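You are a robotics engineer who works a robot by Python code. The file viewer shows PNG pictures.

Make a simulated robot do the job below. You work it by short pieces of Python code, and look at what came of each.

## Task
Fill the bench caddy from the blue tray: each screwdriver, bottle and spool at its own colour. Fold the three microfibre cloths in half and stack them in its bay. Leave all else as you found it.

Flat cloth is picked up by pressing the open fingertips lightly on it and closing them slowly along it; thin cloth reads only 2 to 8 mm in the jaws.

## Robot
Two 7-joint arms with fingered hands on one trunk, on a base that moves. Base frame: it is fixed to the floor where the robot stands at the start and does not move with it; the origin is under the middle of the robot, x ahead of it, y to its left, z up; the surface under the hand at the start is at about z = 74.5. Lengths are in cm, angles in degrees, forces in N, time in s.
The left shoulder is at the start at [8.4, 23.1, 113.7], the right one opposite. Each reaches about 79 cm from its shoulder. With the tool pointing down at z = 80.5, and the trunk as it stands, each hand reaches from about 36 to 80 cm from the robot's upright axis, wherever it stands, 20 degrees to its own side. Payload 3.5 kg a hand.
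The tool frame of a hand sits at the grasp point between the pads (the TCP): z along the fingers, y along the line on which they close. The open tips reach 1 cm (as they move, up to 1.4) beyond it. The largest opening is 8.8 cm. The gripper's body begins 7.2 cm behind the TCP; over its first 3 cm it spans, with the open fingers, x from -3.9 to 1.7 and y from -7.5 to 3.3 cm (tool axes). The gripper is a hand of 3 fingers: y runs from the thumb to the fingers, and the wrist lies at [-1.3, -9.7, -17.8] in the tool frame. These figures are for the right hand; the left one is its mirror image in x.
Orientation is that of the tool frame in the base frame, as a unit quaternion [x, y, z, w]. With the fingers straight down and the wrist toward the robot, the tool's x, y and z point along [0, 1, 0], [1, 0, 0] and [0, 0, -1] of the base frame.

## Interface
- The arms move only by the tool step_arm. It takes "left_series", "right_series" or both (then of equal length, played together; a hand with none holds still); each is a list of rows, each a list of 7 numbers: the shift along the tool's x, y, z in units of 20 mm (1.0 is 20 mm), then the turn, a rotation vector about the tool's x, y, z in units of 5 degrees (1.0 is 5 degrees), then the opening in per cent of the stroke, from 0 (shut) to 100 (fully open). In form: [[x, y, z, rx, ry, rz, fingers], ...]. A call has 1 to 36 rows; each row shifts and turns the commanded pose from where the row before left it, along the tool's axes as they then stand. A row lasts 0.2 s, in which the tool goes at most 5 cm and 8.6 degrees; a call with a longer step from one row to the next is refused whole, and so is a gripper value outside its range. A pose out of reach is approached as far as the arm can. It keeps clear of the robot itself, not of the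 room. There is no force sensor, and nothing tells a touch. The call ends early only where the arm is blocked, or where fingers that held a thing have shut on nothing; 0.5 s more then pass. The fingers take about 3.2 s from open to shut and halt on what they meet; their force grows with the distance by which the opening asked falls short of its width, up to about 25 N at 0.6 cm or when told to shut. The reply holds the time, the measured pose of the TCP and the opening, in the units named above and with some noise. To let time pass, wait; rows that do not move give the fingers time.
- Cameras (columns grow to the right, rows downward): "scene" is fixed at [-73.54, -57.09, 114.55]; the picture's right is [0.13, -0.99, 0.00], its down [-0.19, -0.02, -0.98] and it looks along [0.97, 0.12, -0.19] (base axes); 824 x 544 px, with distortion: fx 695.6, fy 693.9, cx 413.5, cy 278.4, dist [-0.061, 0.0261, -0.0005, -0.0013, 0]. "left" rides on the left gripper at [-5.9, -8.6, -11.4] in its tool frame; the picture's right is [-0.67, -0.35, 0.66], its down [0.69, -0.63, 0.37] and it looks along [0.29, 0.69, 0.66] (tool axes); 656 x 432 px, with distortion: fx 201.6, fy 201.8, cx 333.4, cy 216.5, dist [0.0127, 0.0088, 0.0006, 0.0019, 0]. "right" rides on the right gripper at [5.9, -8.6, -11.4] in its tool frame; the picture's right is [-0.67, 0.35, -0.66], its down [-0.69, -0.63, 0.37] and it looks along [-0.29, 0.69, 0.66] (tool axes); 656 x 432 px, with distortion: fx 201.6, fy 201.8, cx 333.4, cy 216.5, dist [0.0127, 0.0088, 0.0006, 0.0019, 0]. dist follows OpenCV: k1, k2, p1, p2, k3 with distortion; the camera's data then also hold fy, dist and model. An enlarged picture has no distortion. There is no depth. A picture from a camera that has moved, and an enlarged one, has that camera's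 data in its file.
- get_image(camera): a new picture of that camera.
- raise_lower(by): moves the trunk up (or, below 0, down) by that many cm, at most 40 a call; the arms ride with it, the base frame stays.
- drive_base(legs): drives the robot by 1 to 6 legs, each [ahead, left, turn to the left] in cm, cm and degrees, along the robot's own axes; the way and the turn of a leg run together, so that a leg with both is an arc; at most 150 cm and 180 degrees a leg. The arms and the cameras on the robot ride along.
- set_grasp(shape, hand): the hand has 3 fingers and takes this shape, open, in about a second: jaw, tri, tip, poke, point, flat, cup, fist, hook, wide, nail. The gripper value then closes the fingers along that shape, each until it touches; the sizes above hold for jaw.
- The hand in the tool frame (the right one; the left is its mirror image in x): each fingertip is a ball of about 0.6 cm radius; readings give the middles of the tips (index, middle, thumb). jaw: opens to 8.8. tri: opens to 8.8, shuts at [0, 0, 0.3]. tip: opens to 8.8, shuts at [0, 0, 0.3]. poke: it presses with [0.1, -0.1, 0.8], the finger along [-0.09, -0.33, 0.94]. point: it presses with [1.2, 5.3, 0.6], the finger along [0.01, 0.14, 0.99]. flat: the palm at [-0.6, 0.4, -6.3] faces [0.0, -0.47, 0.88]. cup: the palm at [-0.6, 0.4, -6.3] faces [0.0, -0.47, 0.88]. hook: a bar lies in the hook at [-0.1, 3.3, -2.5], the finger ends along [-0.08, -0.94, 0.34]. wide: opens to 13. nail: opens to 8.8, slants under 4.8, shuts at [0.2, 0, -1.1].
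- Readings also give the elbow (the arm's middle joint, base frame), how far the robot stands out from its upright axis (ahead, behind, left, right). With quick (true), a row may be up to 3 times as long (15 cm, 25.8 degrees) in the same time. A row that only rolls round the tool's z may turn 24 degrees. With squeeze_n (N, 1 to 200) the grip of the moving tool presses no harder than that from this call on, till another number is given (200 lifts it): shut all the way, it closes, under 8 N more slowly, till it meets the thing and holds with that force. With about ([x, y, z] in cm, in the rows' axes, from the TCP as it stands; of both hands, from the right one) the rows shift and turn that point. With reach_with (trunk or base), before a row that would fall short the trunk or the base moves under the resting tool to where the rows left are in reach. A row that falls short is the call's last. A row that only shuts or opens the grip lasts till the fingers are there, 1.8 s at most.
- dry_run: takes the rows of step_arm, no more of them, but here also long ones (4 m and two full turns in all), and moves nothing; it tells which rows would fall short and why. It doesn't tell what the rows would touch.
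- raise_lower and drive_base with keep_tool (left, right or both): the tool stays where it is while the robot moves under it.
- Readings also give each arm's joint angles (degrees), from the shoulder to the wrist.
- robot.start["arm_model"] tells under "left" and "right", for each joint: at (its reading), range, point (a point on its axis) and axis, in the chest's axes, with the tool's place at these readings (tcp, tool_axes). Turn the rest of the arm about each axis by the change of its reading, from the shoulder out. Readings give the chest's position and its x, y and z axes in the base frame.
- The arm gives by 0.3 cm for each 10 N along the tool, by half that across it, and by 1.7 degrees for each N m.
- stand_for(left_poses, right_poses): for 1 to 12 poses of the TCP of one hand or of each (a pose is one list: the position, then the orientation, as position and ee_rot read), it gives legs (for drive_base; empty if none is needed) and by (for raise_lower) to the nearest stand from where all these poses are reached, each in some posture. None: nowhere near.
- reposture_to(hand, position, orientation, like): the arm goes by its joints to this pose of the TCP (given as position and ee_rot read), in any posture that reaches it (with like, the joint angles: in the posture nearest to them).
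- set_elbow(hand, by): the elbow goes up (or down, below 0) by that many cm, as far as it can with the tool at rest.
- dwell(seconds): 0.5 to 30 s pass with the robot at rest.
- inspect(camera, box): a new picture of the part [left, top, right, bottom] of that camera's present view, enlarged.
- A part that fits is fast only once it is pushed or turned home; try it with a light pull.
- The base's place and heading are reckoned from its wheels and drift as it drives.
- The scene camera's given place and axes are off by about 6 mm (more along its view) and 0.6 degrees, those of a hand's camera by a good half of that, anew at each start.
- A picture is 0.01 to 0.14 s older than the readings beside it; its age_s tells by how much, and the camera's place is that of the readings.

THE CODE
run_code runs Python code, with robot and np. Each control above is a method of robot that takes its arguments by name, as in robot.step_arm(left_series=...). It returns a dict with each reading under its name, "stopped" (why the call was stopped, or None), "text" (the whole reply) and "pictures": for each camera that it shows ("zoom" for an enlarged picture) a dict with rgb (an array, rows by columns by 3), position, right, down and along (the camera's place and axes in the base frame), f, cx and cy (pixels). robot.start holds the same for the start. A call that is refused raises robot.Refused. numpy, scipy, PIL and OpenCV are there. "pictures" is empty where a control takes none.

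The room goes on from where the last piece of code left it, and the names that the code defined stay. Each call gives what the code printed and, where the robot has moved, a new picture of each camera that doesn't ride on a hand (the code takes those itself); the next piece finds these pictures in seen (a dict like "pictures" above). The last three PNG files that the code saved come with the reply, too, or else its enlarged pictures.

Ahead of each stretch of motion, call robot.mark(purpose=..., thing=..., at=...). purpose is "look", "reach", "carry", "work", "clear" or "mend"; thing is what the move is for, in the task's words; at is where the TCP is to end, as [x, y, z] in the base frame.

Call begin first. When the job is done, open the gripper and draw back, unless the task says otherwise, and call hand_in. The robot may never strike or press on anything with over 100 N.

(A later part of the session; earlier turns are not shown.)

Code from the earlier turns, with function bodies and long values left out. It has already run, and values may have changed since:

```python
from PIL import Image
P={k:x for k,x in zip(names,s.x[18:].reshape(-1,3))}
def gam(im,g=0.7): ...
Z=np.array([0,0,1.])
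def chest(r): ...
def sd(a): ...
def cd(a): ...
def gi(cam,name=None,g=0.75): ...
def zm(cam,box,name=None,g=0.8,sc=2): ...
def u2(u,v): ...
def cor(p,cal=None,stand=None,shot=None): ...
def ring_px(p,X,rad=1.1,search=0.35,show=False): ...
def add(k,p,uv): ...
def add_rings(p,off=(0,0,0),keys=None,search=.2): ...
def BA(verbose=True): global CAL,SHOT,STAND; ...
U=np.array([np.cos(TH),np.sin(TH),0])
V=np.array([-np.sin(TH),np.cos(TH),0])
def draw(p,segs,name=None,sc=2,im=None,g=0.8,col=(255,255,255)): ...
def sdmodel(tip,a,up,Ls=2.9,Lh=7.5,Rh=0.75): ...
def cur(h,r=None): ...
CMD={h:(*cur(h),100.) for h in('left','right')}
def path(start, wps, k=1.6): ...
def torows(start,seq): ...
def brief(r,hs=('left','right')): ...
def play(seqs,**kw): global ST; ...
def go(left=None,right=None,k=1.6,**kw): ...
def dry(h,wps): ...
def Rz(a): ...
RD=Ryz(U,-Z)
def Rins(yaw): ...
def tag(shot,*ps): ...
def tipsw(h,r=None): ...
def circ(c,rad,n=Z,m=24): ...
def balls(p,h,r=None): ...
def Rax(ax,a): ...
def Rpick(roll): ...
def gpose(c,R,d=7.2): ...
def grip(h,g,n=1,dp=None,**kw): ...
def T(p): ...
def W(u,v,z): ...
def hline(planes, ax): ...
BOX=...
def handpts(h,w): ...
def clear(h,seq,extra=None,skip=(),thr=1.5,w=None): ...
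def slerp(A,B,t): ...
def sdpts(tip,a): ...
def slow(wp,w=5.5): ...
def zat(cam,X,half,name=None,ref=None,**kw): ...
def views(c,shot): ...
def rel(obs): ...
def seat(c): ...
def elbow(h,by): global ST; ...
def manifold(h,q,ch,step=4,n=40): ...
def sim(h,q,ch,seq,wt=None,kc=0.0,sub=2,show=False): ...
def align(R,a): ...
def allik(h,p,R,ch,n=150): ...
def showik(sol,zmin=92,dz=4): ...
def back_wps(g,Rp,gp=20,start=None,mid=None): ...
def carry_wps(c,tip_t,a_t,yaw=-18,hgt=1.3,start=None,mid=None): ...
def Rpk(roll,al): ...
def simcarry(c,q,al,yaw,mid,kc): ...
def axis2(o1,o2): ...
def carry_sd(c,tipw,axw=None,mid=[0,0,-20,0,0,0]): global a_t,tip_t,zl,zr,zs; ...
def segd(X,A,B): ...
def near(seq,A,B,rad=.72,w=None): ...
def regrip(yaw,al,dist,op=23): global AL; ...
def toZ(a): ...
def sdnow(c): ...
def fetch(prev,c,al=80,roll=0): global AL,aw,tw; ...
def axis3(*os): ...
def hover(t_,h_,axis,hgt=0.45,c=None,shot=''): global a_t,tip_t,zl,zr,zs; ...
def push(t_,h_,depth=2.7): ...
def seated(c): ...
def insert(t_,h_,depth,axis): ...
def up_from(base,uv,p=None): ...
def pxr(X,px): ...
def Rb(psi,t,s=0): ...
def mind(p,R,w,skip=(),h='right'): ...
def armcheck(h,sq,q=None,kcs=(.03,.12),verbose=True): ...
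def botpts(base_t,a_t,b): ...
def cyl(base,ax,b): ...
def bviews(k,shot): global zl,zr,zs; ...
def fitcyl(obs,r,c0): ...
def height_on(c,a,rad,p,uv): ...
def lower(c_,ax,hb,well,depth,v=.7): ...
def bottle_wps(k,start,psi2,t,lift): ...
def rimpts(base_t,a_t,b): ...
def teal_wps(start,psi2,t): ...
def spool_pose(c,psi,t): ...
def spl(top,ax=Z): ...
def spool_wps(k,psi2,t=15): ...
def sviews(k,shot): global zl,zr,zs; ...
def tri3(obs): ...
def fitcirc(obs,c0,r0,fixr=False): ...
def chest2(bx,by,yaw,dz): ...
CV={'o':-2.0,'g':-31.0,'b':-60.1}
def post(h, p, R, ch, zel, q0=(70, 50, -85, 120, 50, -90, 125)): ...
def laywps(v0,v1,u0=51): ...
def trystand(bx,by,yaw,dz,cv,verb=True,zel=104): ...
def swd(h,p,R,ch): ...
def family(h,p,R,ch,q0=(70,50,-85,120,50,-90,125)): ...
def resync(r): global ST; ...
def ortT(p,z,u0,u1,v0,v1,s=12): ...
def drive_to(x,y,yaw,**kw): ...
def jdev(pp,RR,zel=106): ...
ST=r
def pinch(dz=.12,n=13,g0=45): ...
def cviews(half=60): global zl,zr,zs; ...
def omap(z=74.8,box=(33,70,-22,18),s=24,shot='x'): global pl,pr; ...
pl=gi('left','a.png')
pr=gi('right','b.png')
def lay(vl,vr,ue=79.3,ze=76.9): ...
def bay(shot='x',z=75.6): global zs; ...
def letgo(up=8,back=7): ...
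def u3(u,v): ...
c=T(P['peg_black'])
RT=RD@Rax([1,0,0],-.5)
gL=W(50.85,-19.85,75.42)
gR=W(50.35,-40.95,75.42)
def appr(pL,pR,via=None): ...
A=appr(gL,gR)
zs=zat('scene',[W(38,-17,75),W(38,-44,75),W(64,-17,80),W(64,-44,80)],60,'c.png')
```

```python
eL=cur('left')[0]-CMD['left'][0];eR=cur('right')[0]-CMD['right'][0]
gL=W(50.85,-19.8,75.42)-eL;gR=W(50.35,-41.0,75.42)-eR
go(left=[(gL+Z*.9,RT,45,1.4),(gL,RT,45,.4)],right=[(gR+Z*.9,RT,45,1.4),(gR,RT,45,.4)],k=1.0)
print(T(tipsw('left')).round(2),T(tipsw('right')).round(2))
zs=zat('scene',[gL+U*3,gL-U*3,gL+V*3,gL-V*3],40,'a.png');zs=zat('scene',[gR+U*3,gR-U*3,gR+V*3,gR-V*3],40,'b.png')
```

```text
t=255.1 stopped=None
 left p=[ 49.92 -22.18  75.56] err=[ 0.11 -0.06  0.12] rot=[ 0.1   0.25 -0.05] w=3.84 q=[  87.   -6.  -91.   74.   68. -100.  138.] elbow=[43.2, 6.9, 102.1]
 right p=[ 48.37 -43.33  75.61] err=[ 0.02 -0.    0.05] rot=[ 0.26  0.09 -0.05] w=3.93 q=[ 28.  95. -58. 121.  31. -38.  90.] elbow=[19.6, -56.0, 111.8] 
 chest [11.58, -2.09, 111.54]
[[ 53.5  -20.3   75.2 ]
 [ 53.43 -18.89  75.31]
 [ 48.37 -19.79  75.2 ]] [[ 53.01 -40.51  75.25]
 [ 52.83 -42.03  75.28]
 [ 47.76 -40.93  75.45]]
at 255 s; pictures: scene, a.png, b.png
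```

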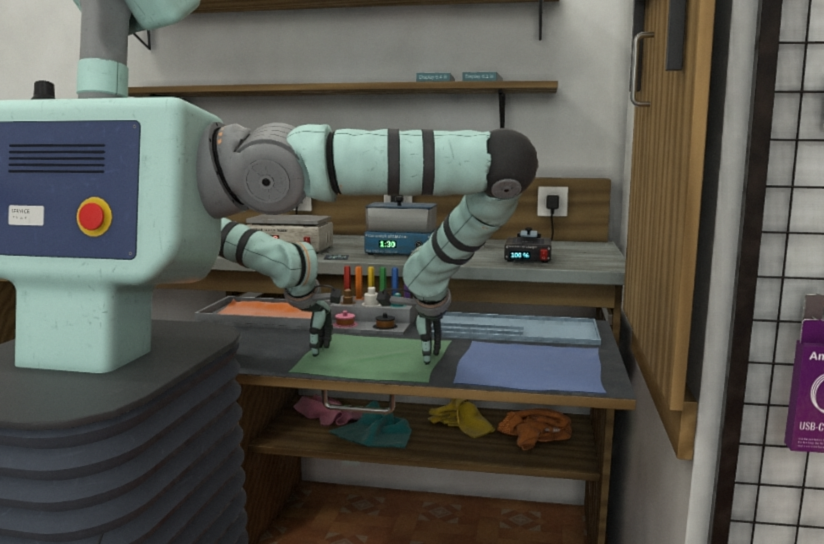

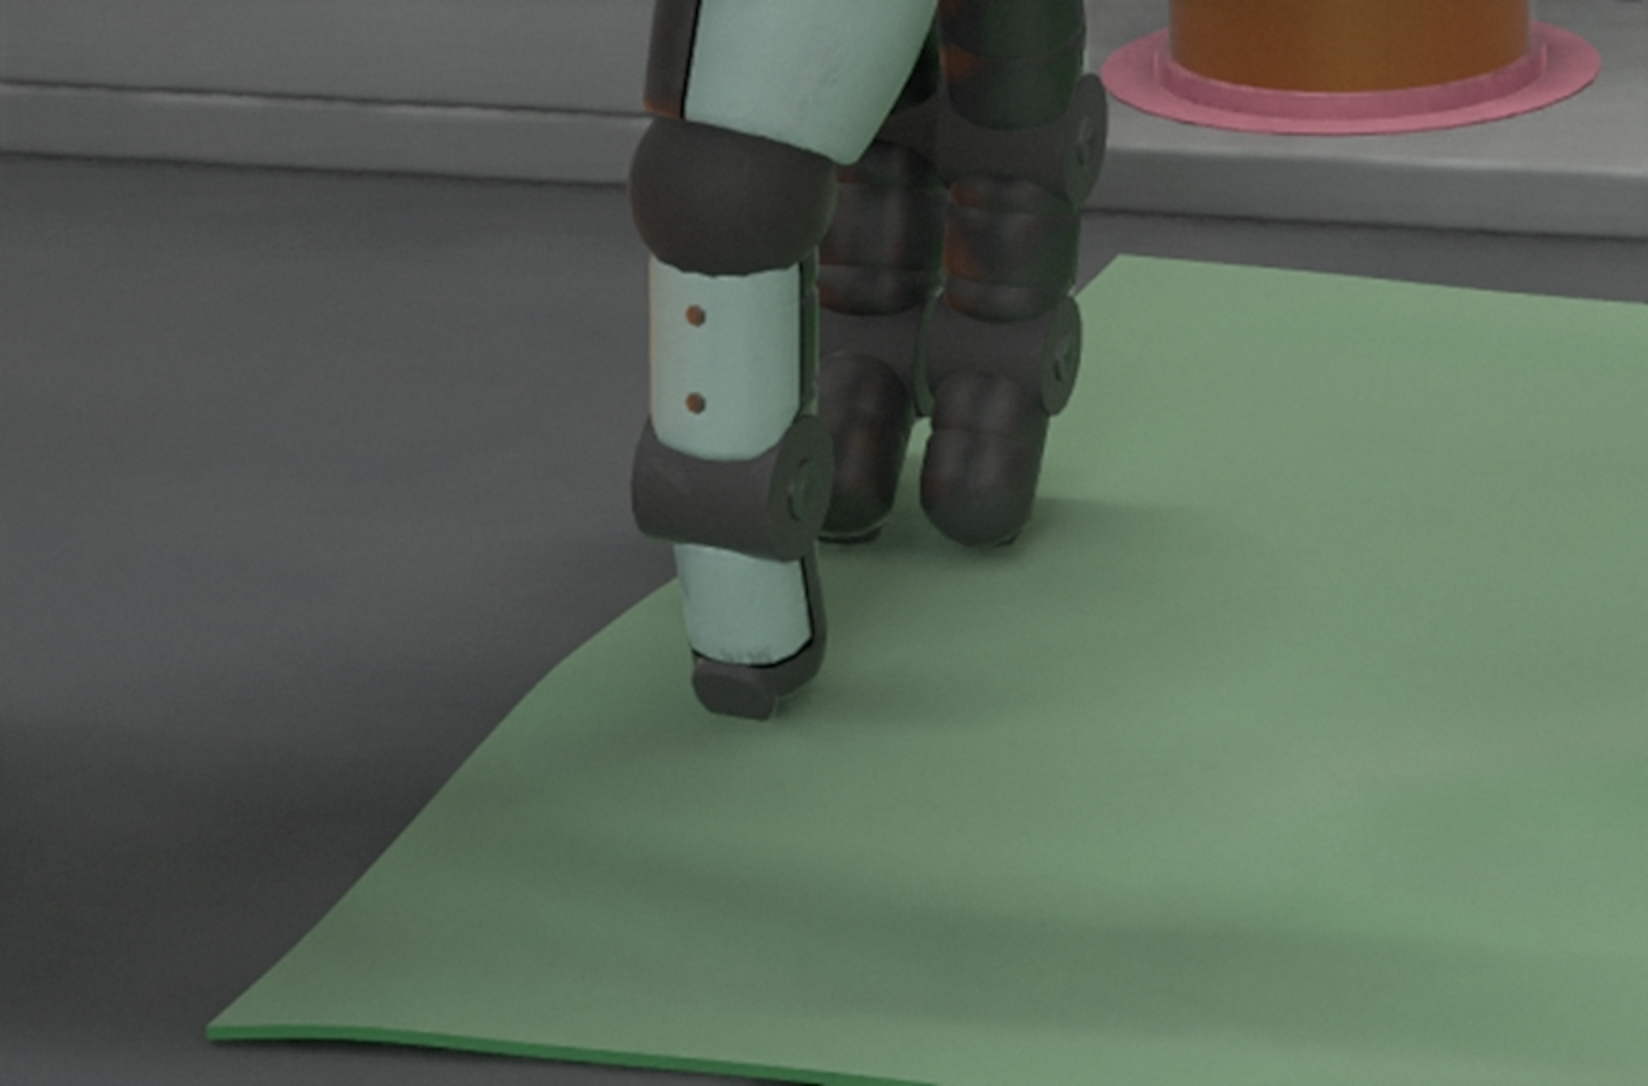

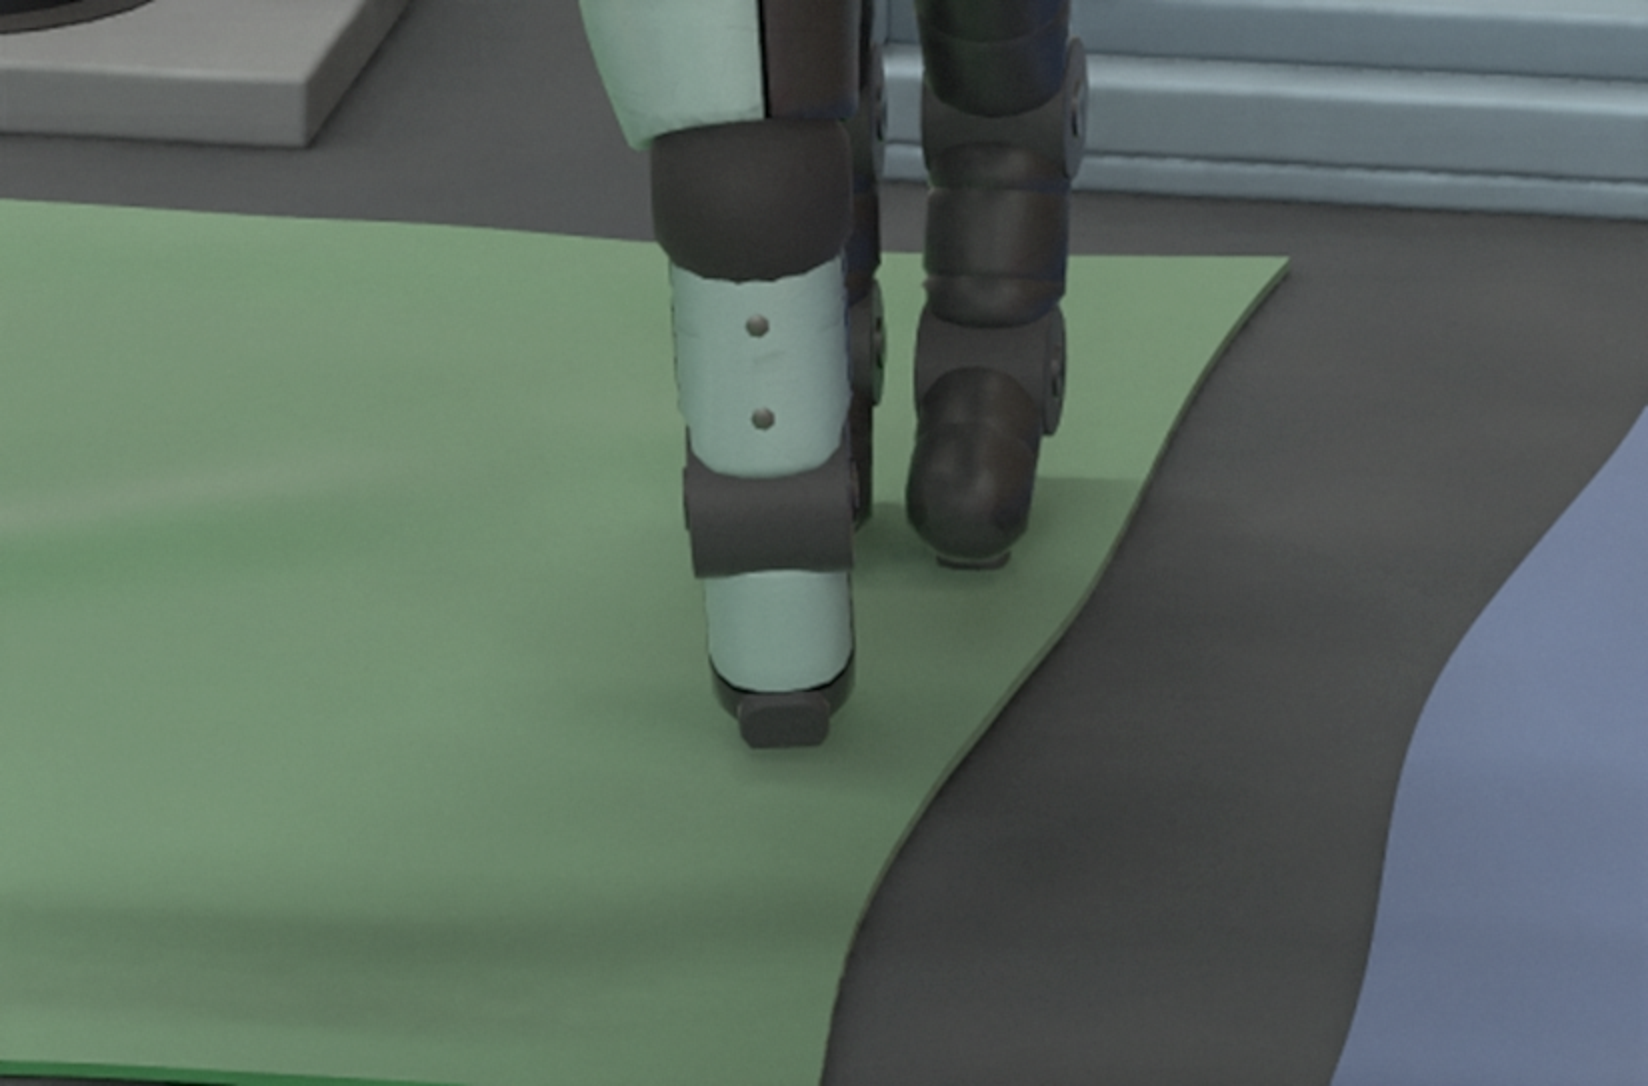

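```python
CB=[W(38,-17,75),W(38,-44,75),W(64,-17,78),W(64,-44,78)]
z0=zat('scene',CB,60);tag('S',z0)
robot.mark(purpose='work',thing='green microfibre cloth',at=list(gR.round(1)))
RT1=RD@Rax([1,0,0],-1.0)
play({'left':[(gL-Z*.03,RT,g) for g in(40,35,30,25)],'right':[(gR-Z*.05,RT1,g) for g in(40,35,30,25)]},squeeze_n=8)
print(T(tipsw('left')).round(2),T(tipsw('right')).round(2))
z1=zat('scene',CB,60,'c.png');tag('S',z1)
omap(74.8,(33,70,-51,-11),20,'g1')
Image.fromarray(np.vstack([ortT(z0,74.8,34,67,-48,-14,20),ortT(z1,74.8,34,67,-48,-14,20)]).reshape(2,660,680,3).transpose(1,0,2,3).reshape(660,1360,3)).save('b.png')
```

```text
t=256.5 stopped=None
 left p=[ 50.01 -22.17  75.48] err=[ 0.2  -0.05  0.07] rot=[ 0.09 -0.07 -0.05] w=2.28 q=[  87.   -6.  -91.   74.   68. -100.  138.] elbow=[43.2, 6.9, 102.1]
 right p=[ 48.43 -43.31  75.49] err=[ 0.08  0.02 -0.02] rot=[ 0.27  0.1  -0.04] w=2.31 q=[ 28.  95. -58. 121.  30. -38.  91.] elbow=[19.5, -56.0, 111.7] 
 chest [11.66, -2.13, 111.53]
[[ 52.39 -20.3   75.29]
 [ 52.9  -18.89  75.24]
 [ 49.96 -19.86  75.44]] [[ 51.57 -40.41  75.34]
 [ 52.15 -41.78  75.32]
 [ 49.45 -40.87  75.45]]
at 257 s; pictures: scene, c.png, a.png, b.png
```

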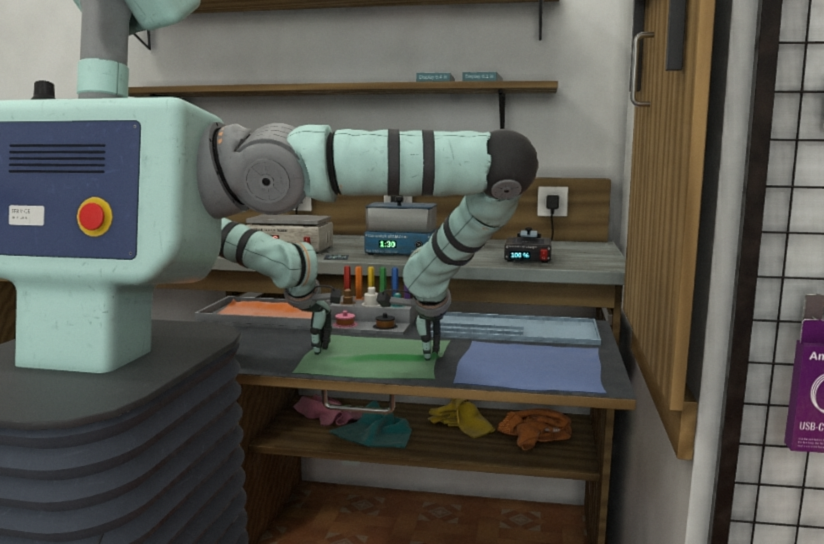

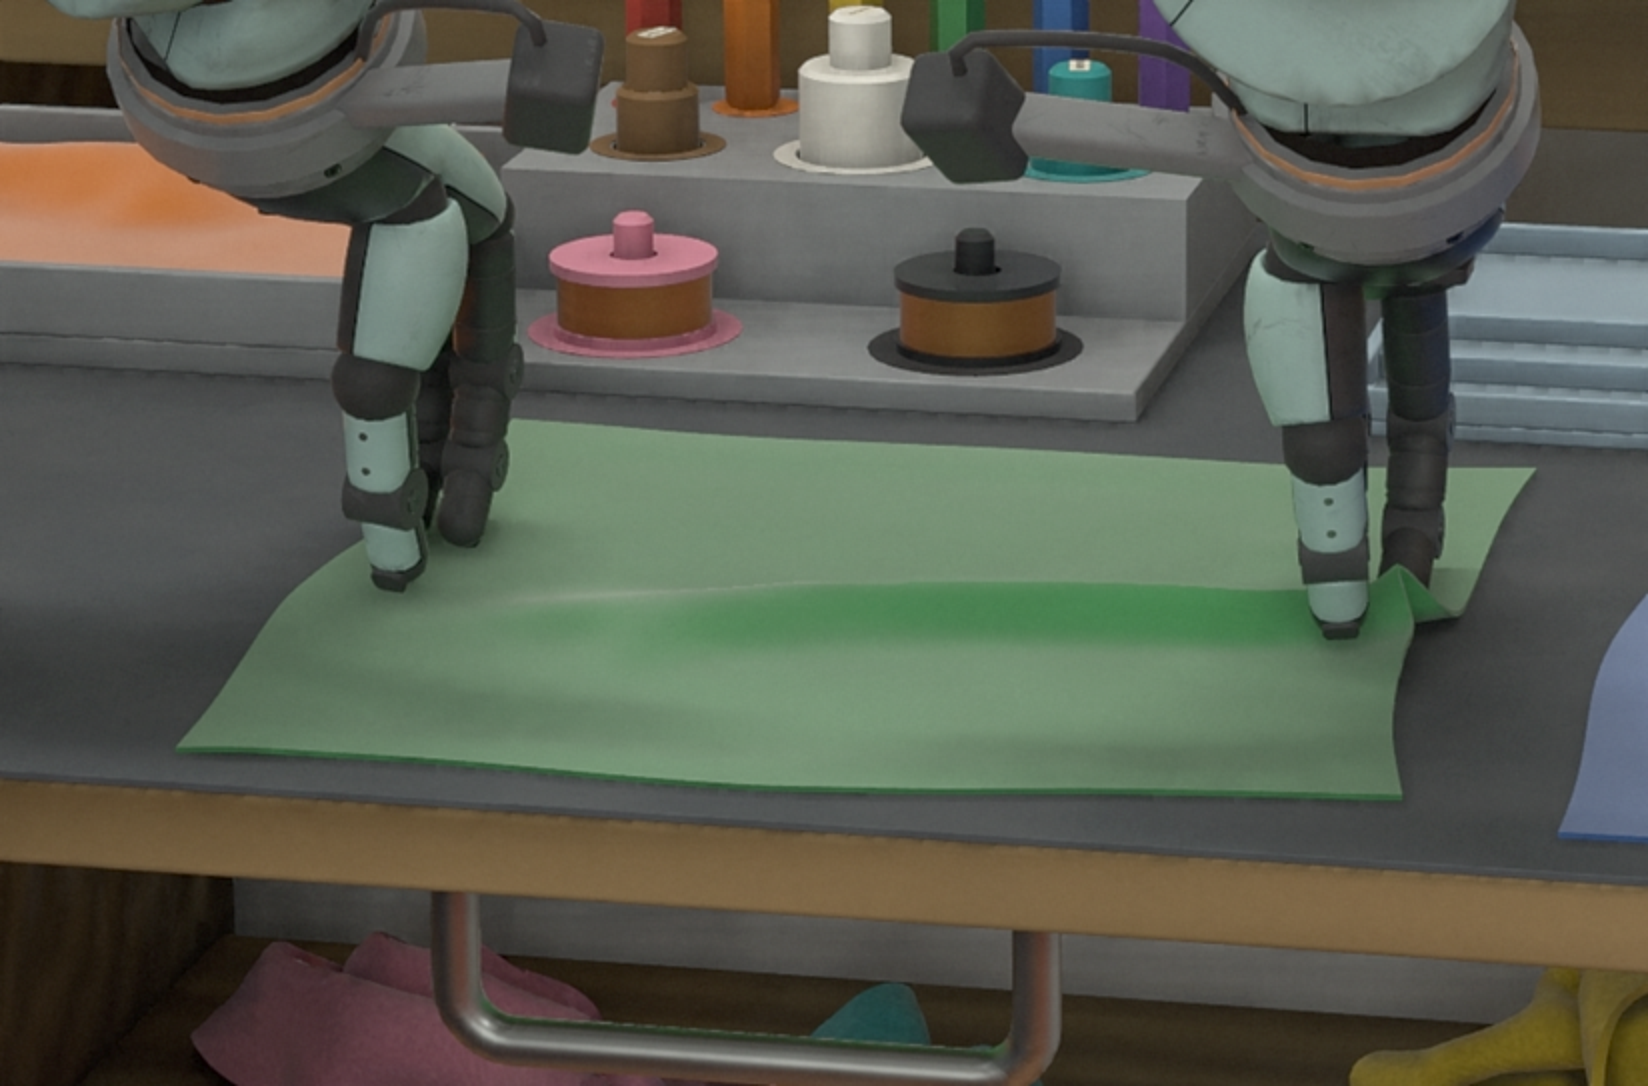

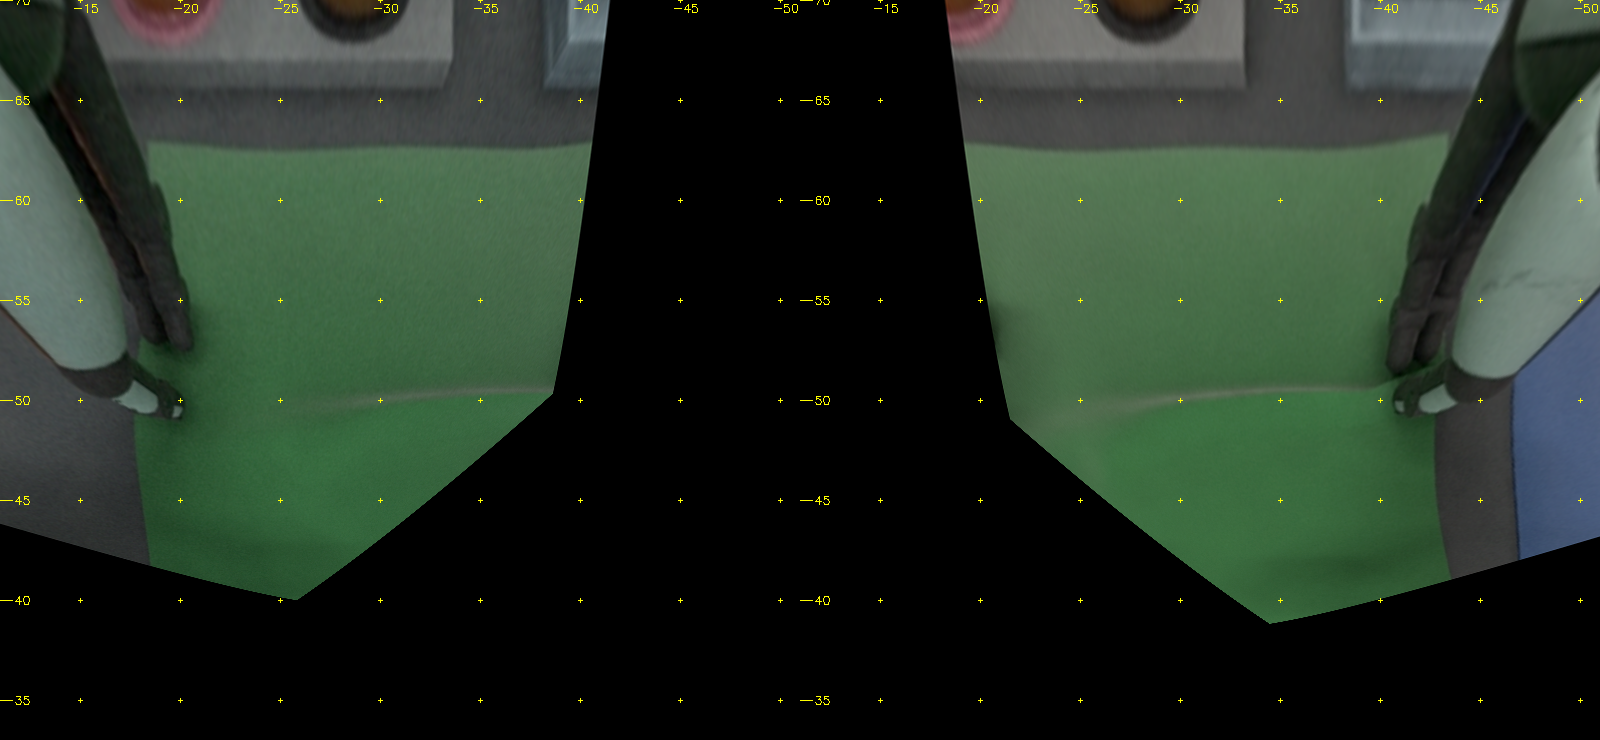

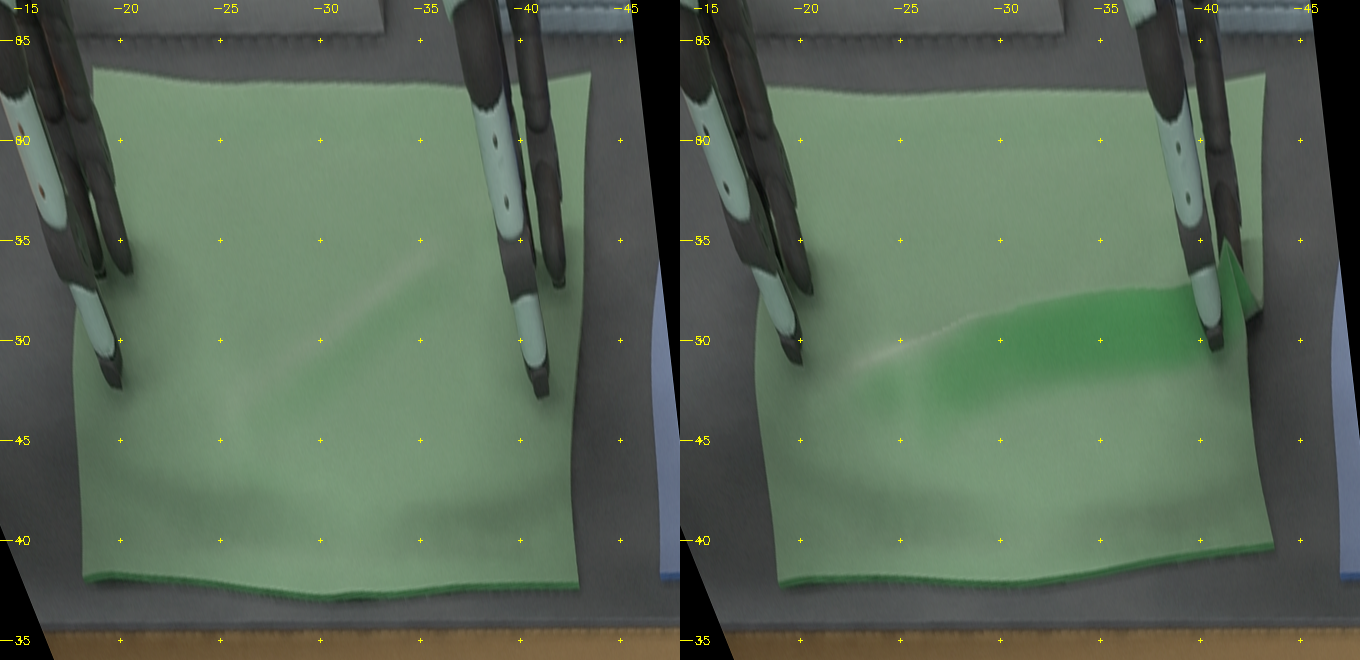

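```python
RL=RD@Rax([1,0,0],-1.0);RR=RD@Rax([1,0,0],-.5)
gL2=W(50.4,-19.85,75.22)-eL;gR2=W(51.5,-40.9,75.22)-eR
robot.mark(purpose='mend',thing='green microfibre cloth',at=list(gR2.round(1)))
pl_,pr_=CMD['left'][0],CMD['right'][0]
play({'left':[(pl_+Z*.5,RL,25),(pl_*.5+gL2*.5+Z*.9,RL,33),(gL2+Z*1.0,RL,41),(gL2+Z*.9,RL,41),(gL2+Z*.6,RL,41),(gL2+Z*.25,RL,41),(gL2,RL,41)],
      'right':[(pr_+Z*.5,RR,25),(pr_*.5+gR2*.5+Z*.9,RR,30),(gR2+Z*1.0,RR,35),(gR2+Z*.9,RR,35),(gR2+Z*.6,RR,35),(gR2+Z*.25,RR,35),(gR2,RR,35)]})
print(T(tipsw('left')).round(2),T(tipsw('right')).round(2))
z0=zat('scene',CB,60,'c.png');tag('S',z0)
Image.fromarray(np.hstack([ortT(z1,74.8,34,67,-48,-14,20),ortT(z0,74.8,34,67,-48,-14,20)])).save('b.png')
```

```text
t=258.6 stopped=None
 left p=[ 49.44 -22.21  75.57] err=[ 0.08 -0.06  0.33] rot=[ 0.35  0.18 -0.04] w=3.57 q=[  87.   -6.  -91.   74.   68. -101.  139.] elbow=[43.1, 6.8, 101.9]
 right p=[ 49.48 -43.25  75.64] err=[-0.02  0.03  0.28] rot=[ 0.1   0.09 -0.05] w=2.89 q=[ 33.  94. -61. 119.  34. -38.  88.] elbow=[20.5, -55.9, 111.5] 
 chest [11.52, -2.04, 111.48]
[[ 52.87 -20.35  75.29]
 [ 52.79 -18.95  75.23]
 [ 48.05 -19.79  75.33]] [[ 53.59 -40.38  75.26]
 [ 53.64 -41.74  75.32]
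 [ 49.32 -40.85  75.37]]
at 259 s; pictures: scene, c.png, b.png
```

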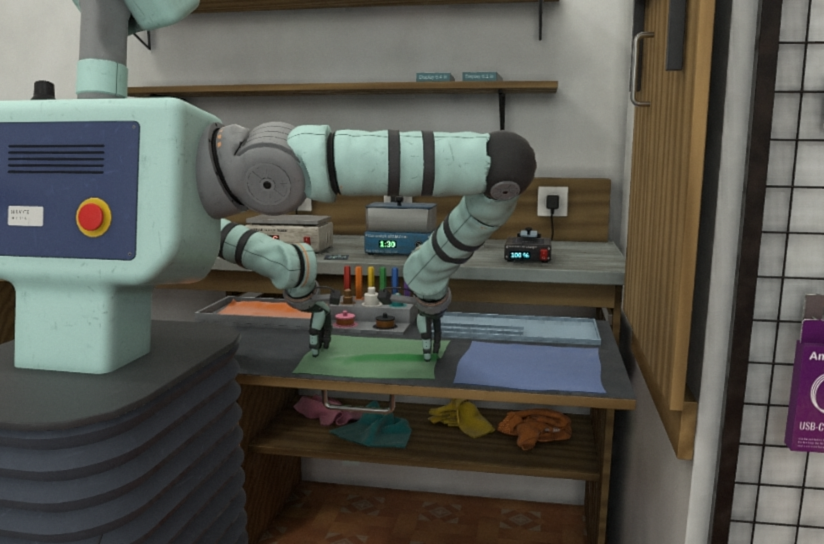

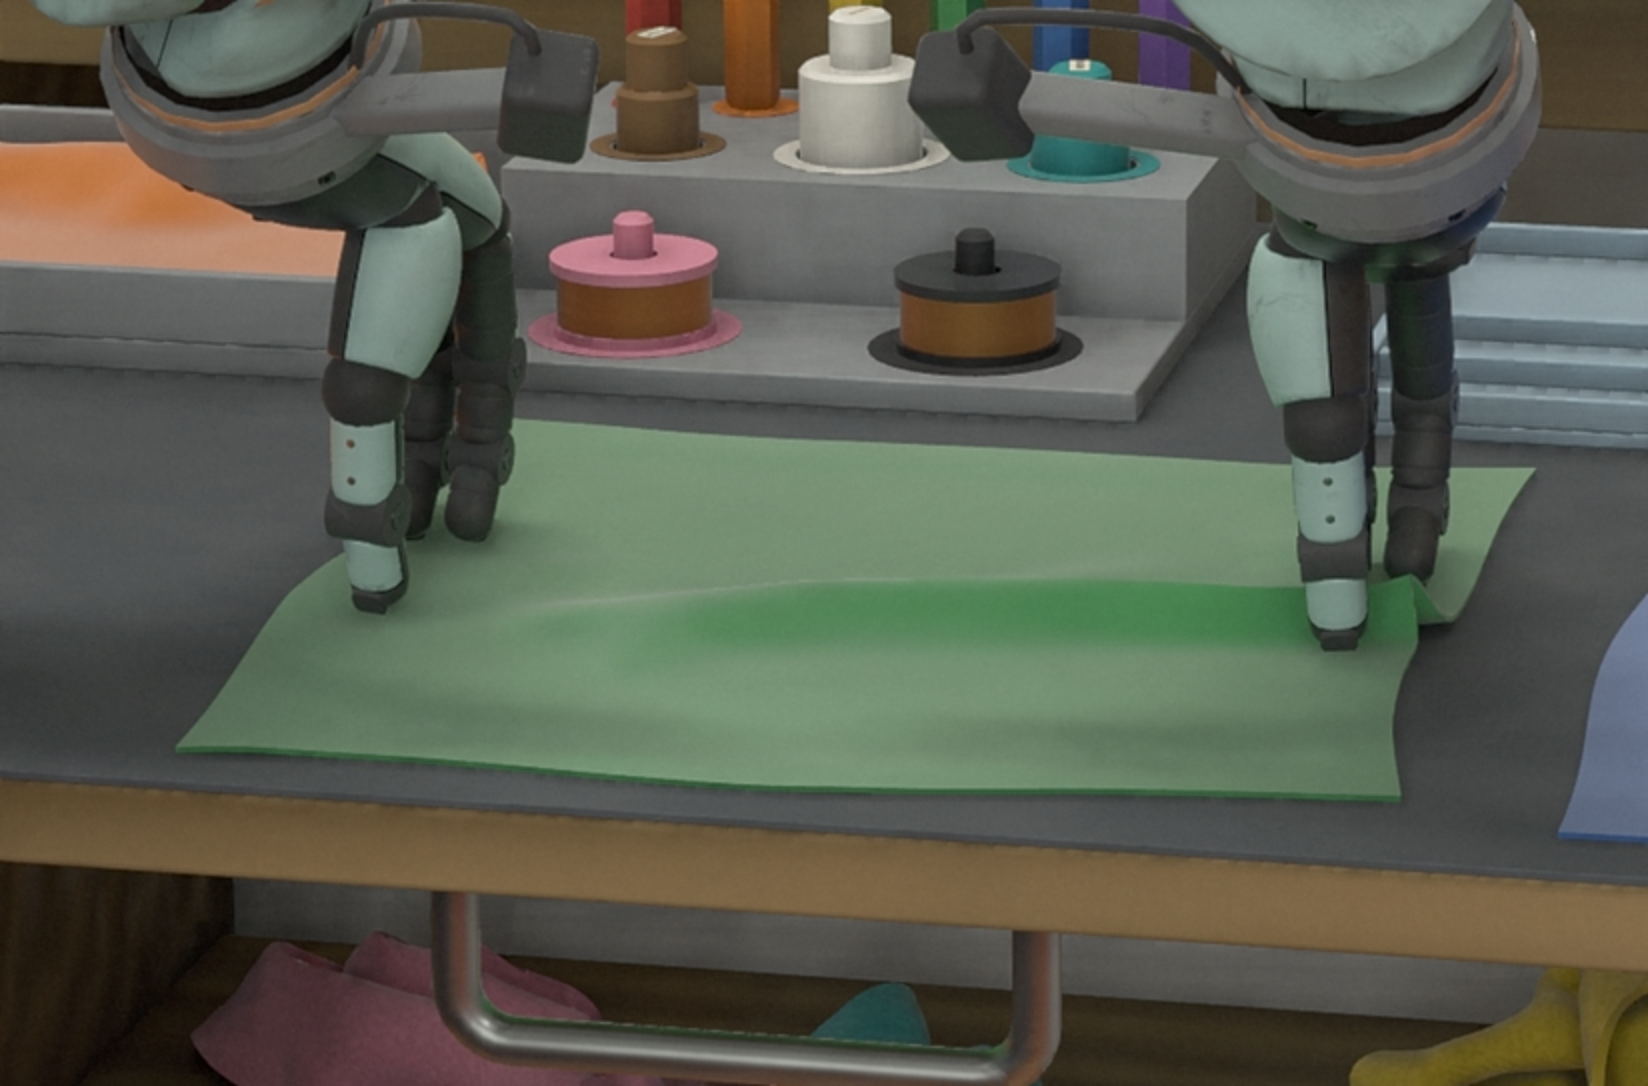

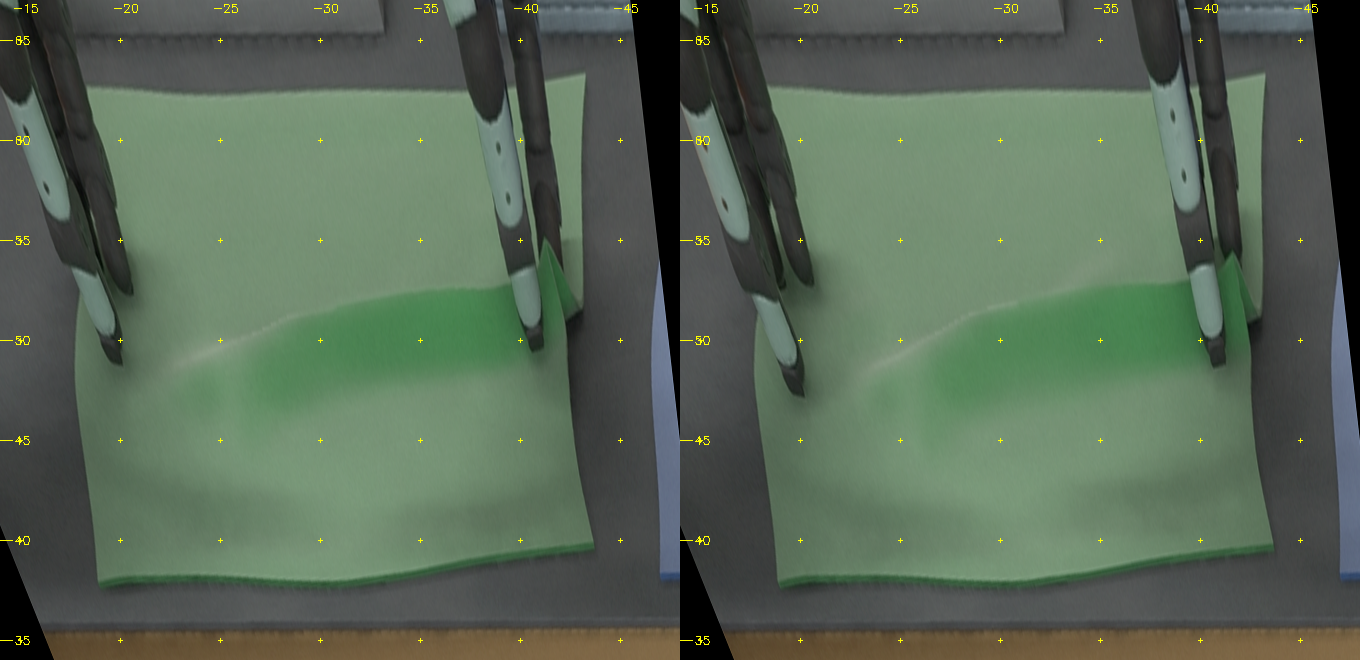

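```python
robot.mark(purpose='work',thing='green microfibre cloth',at=list(gR2.round(1)))
play({'left':[(gL2,RL,g) for g in(36.5,32,27.5,23)],'right':[(gR2,RR,g) for g in(35,31,27,23)]},squeeze_n=10)
print(T(tipsw('left')).round(2),T(tipsw('right')).round(2))
z1=zat('scene',CB,60,'c.png');tag('S',z1)
Image.fromarray(np.hstack([ortT(z0,74.8,34,67,-48,-14,20),ortT(z1,74.8,34,67,-48,-14,20)])).save('b.png')
```

```text
t=261.2 stopped=None
 left p=[ 49.53 -22.17  75.43] err=[ 0.17 -0.02  0.19] rot=[-0.14 -0.29 -0.21] w=1.87 q=[  87.   -6.  -91.   75.   67. -101.  140.] elbow=[43.2, 6.9, 101.8]
 right p=[ 49.76 -43.28  75.6 ] err=[0.26 0.   0.24] rot=[ 0.   -0.31  0.11] w=1.62 q=[ 33.  94. -61. 119.  33. -38.  89.] elbow=[20.5, -55.9, 111.4] 
 chest [11.67, -2.09, 111.45]
[[ 51.62 -20.25  75.26]
 [ 52.22 -18.95  75.22]
 [ 49.62 -19.89  75.39]] [[ 52.91 -40.36  75.33]
 [ 53.23 -41.79  75.32]
 [ 50.51 -40.82  75.37]]
at 261 s; pictures: scene, c.png, b.png
```

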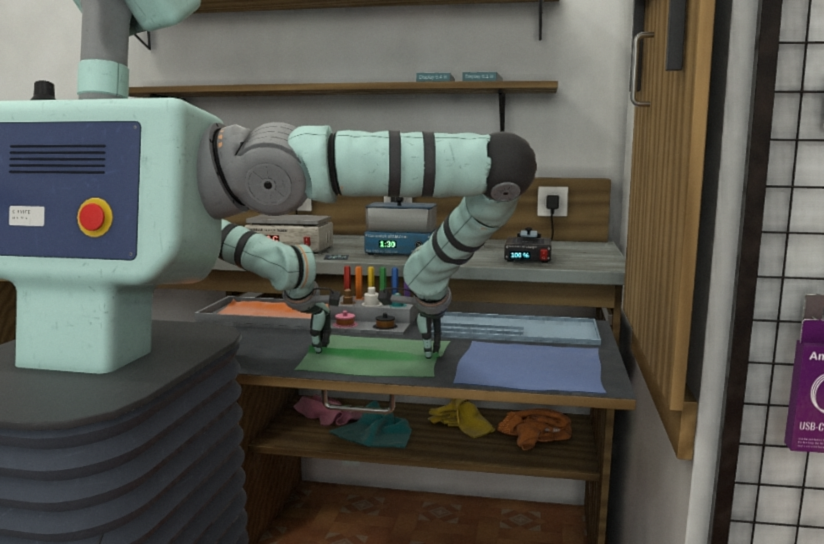

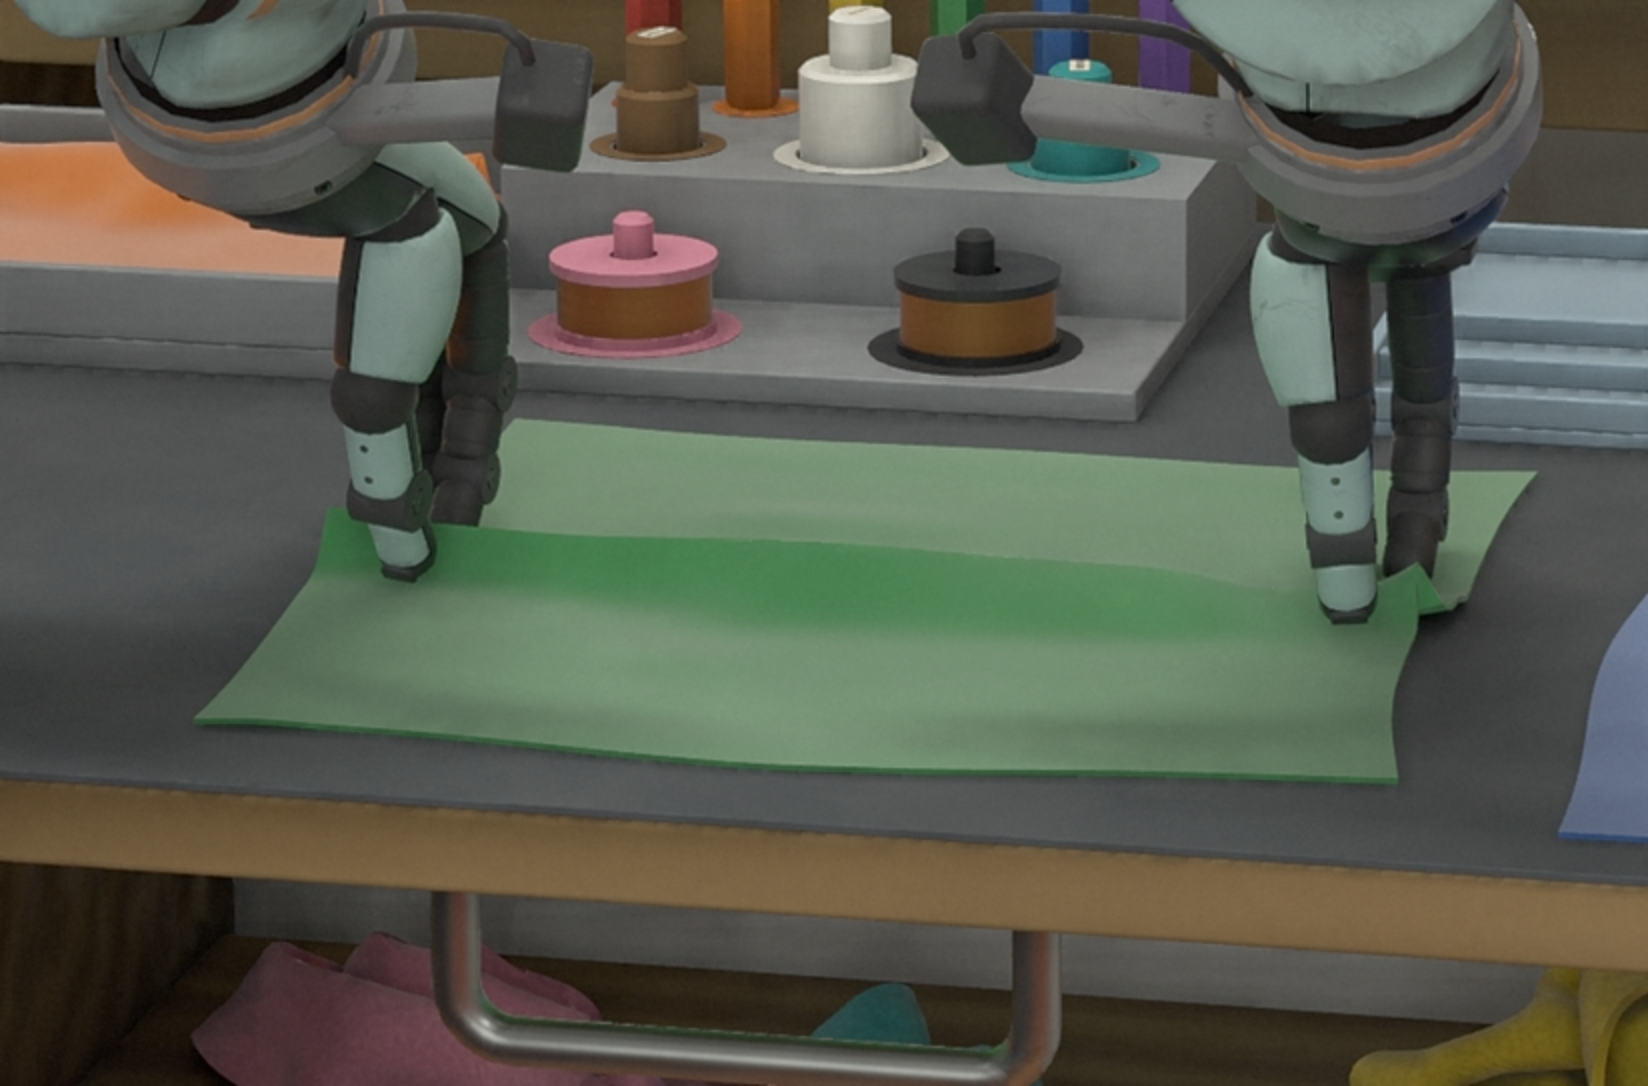

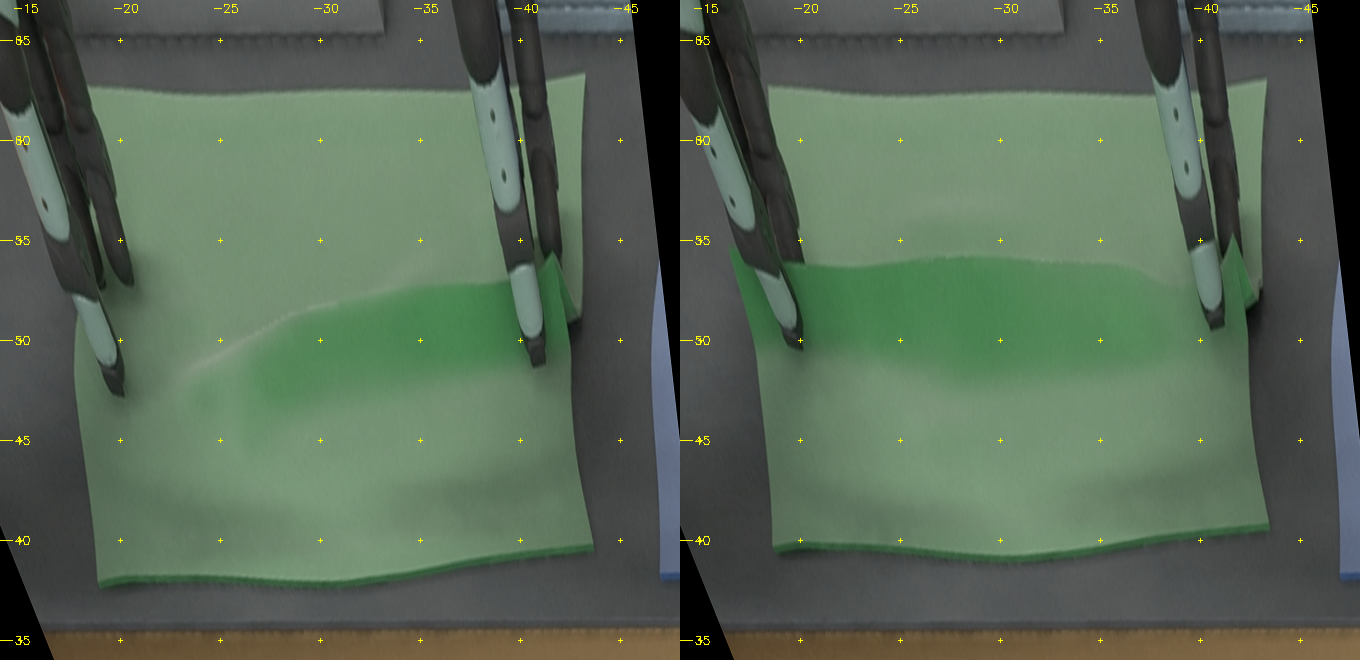

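```python
play({'left':[(gL2,RD,g) for g in(17,0)],'right':[(gR2,RD,g) for g in(17,0)]},squeeze_n=9)
print(ST['right_fingertips'],ST['left_fingertips'])
z1=zat('scene',CB,60,'b.png');tag('S',z1)
if not ST['stopped']:
    pL=CMD['left'][0];pR=CMD['right'][0];d=np.linalg.norm(pL-pR);print(d)
    sl=path(CMD['left'],[(pL+Z*2,RD,0,.6),(W(51.2,-19.5,83),RD,0,1.3),(W(52.5,-17,89),RD,0,1.3)],k=1.2)
    sr=path(CMD['right'],[(pR+Z*2,RD,0,.6),(W(51.6,-19.5-d,83),RD,0,1.3),(W(52.5,-17-d,89),RD,0,1.3)],k=1.2)
    play({'left':sl,'right':sr},squeeze_n=10)
    print(ST['right_fingertips'],ST['left_fingertips'])
    zs=zat('scene',[W(52,-41,75),W(52,-13,92),W(52,-13,75),W(52,-41,92)],60,'c.png');tag('S',zs)
    pl=gi('left');pr=gi('right');pl['cam']='left';pr['cam']='right';tag('Lh2',pl);tag('Rh2',pr)
    Image.fromarray(np.hstack([gam(pl['rgb'],.75),gam(pr['rgb'],.75)])).resize((1968,648),Image.BICUBIC).save('a.png')
```

```text
t=262.2 stopped=None
 left p=[ 49.62 -22.17  75.44] err=[ 0.26 -0.02  0.2 ] rot=[ 0.31 -0.66 -0.29] w=1.46 q=[  87.   -6.  -91.   74.   68. -101.  139.] elbow=[43.1, 6.9, 101.9]
 right p=[ 49.71 -43.24  75.57] err=[0.21 0.04 0.21] rot=[-0.01 -0.49  0.11] w=1.29 q=[ 33.  94. -61. 119.  34. -38.  88.] elbow=[20.5, -55.8, 111.4] 
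 chest [11.67, -2.08, 111.45]
[[0.51, 0.67, 0.25], [-0.93, 1.21, 0.26], [0.16, -0.69, 0.05]] [[-0.53, 0.77, 0.22], [0.93, 1.48, 0.21], [-0.03, -0.35, 0.01]]
21.13207682150586
STOPPED time: 264.4
left_position: [50.35, -21.77, 83.18]
left_ee_rot: [0.725, 0.688, 0.001, -0.001]
left_width: 0.71
left_shape: jaw
left_fingertips: [[-0.46, 0.93, 0.25], [0.86, 0.81, 0.3], [-0.13, -0.31, 0.09]]
left_joint angles: [94.0, -0.4, -83.6, 82.8, 78.9, -109.7, 140.7]
left_elbow: [45.2, 8.0, 106.3]
right_position: [49.72, -42.88, 83.13]
right_ee_rot: [0.723, 0.691, 0.001, 0.001]
right_width: 0.0
right_shape: jaw
right_fingertips: [[0.43, 0.17, 0.24], [-0.85, 0.17, 0.23], [-0.08, -0.44, 0.24]]
right_joint angles: [39.4, 104.5, -59.3, 127.0, 49.7, -39.7, 81.7]
right_elbow: [19.0, -55.4, 117.2]
left joints allow a turn about the tool's z of: [150.0, -20.0]
right joints allow a turn about the tool's z of: [70.0, -10.0]
trunk travel left (down, up): [-19.4, 26.1]
robot x, y, heading: [9.01, -1.89, -2.5]
stands out: [47.0, 26.0, 31.0, 61.0]
chest position: [11.68, -2.13, 111.49]
chest axes: [[0.9823, -0.0439, -0.182], [0.045, 0.999, 0.002], [0.1817, -0.0101, 0.9833]]
stopped in row 10 (right hand): the held thing left the tool; the commanded pose is now the measured one
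t=264.4 stopped=stopped in row 10 (right hand): the held thing left the tool; the commanded pose is now the measured one
 left p=[ 50.35 -21.77  83.18] err=[0. 0. 0.] rot=[0. 0. 0.] w=0.71 q=[  94.   -0.  -84.   83.   79. -110.  141.] elbow=[45.2, 8.0, 106.3]
 right p=[ 49.72 -42.88  83.13] err=[0. 0. 0.] rot=[0. 0. 0.] w=0.00 q=[ 39. 104. -59. 127.  50. -40.  82.] elbow=[19.0, -55.4, 117.2] 
 chest [11.68, -2.13, 111.49]
[[0.43, 0.17, 0.24], [-0.85, 0.17, 0.23], [-0.08, -0.44, 0.24]] [[-0.46, 0.93, 0.25], [0.86, 0.81, 0.3], [-0.13, -0.31, 0.09]]
at 265 s; pictures: scene, b.png, c.png, a.png
```

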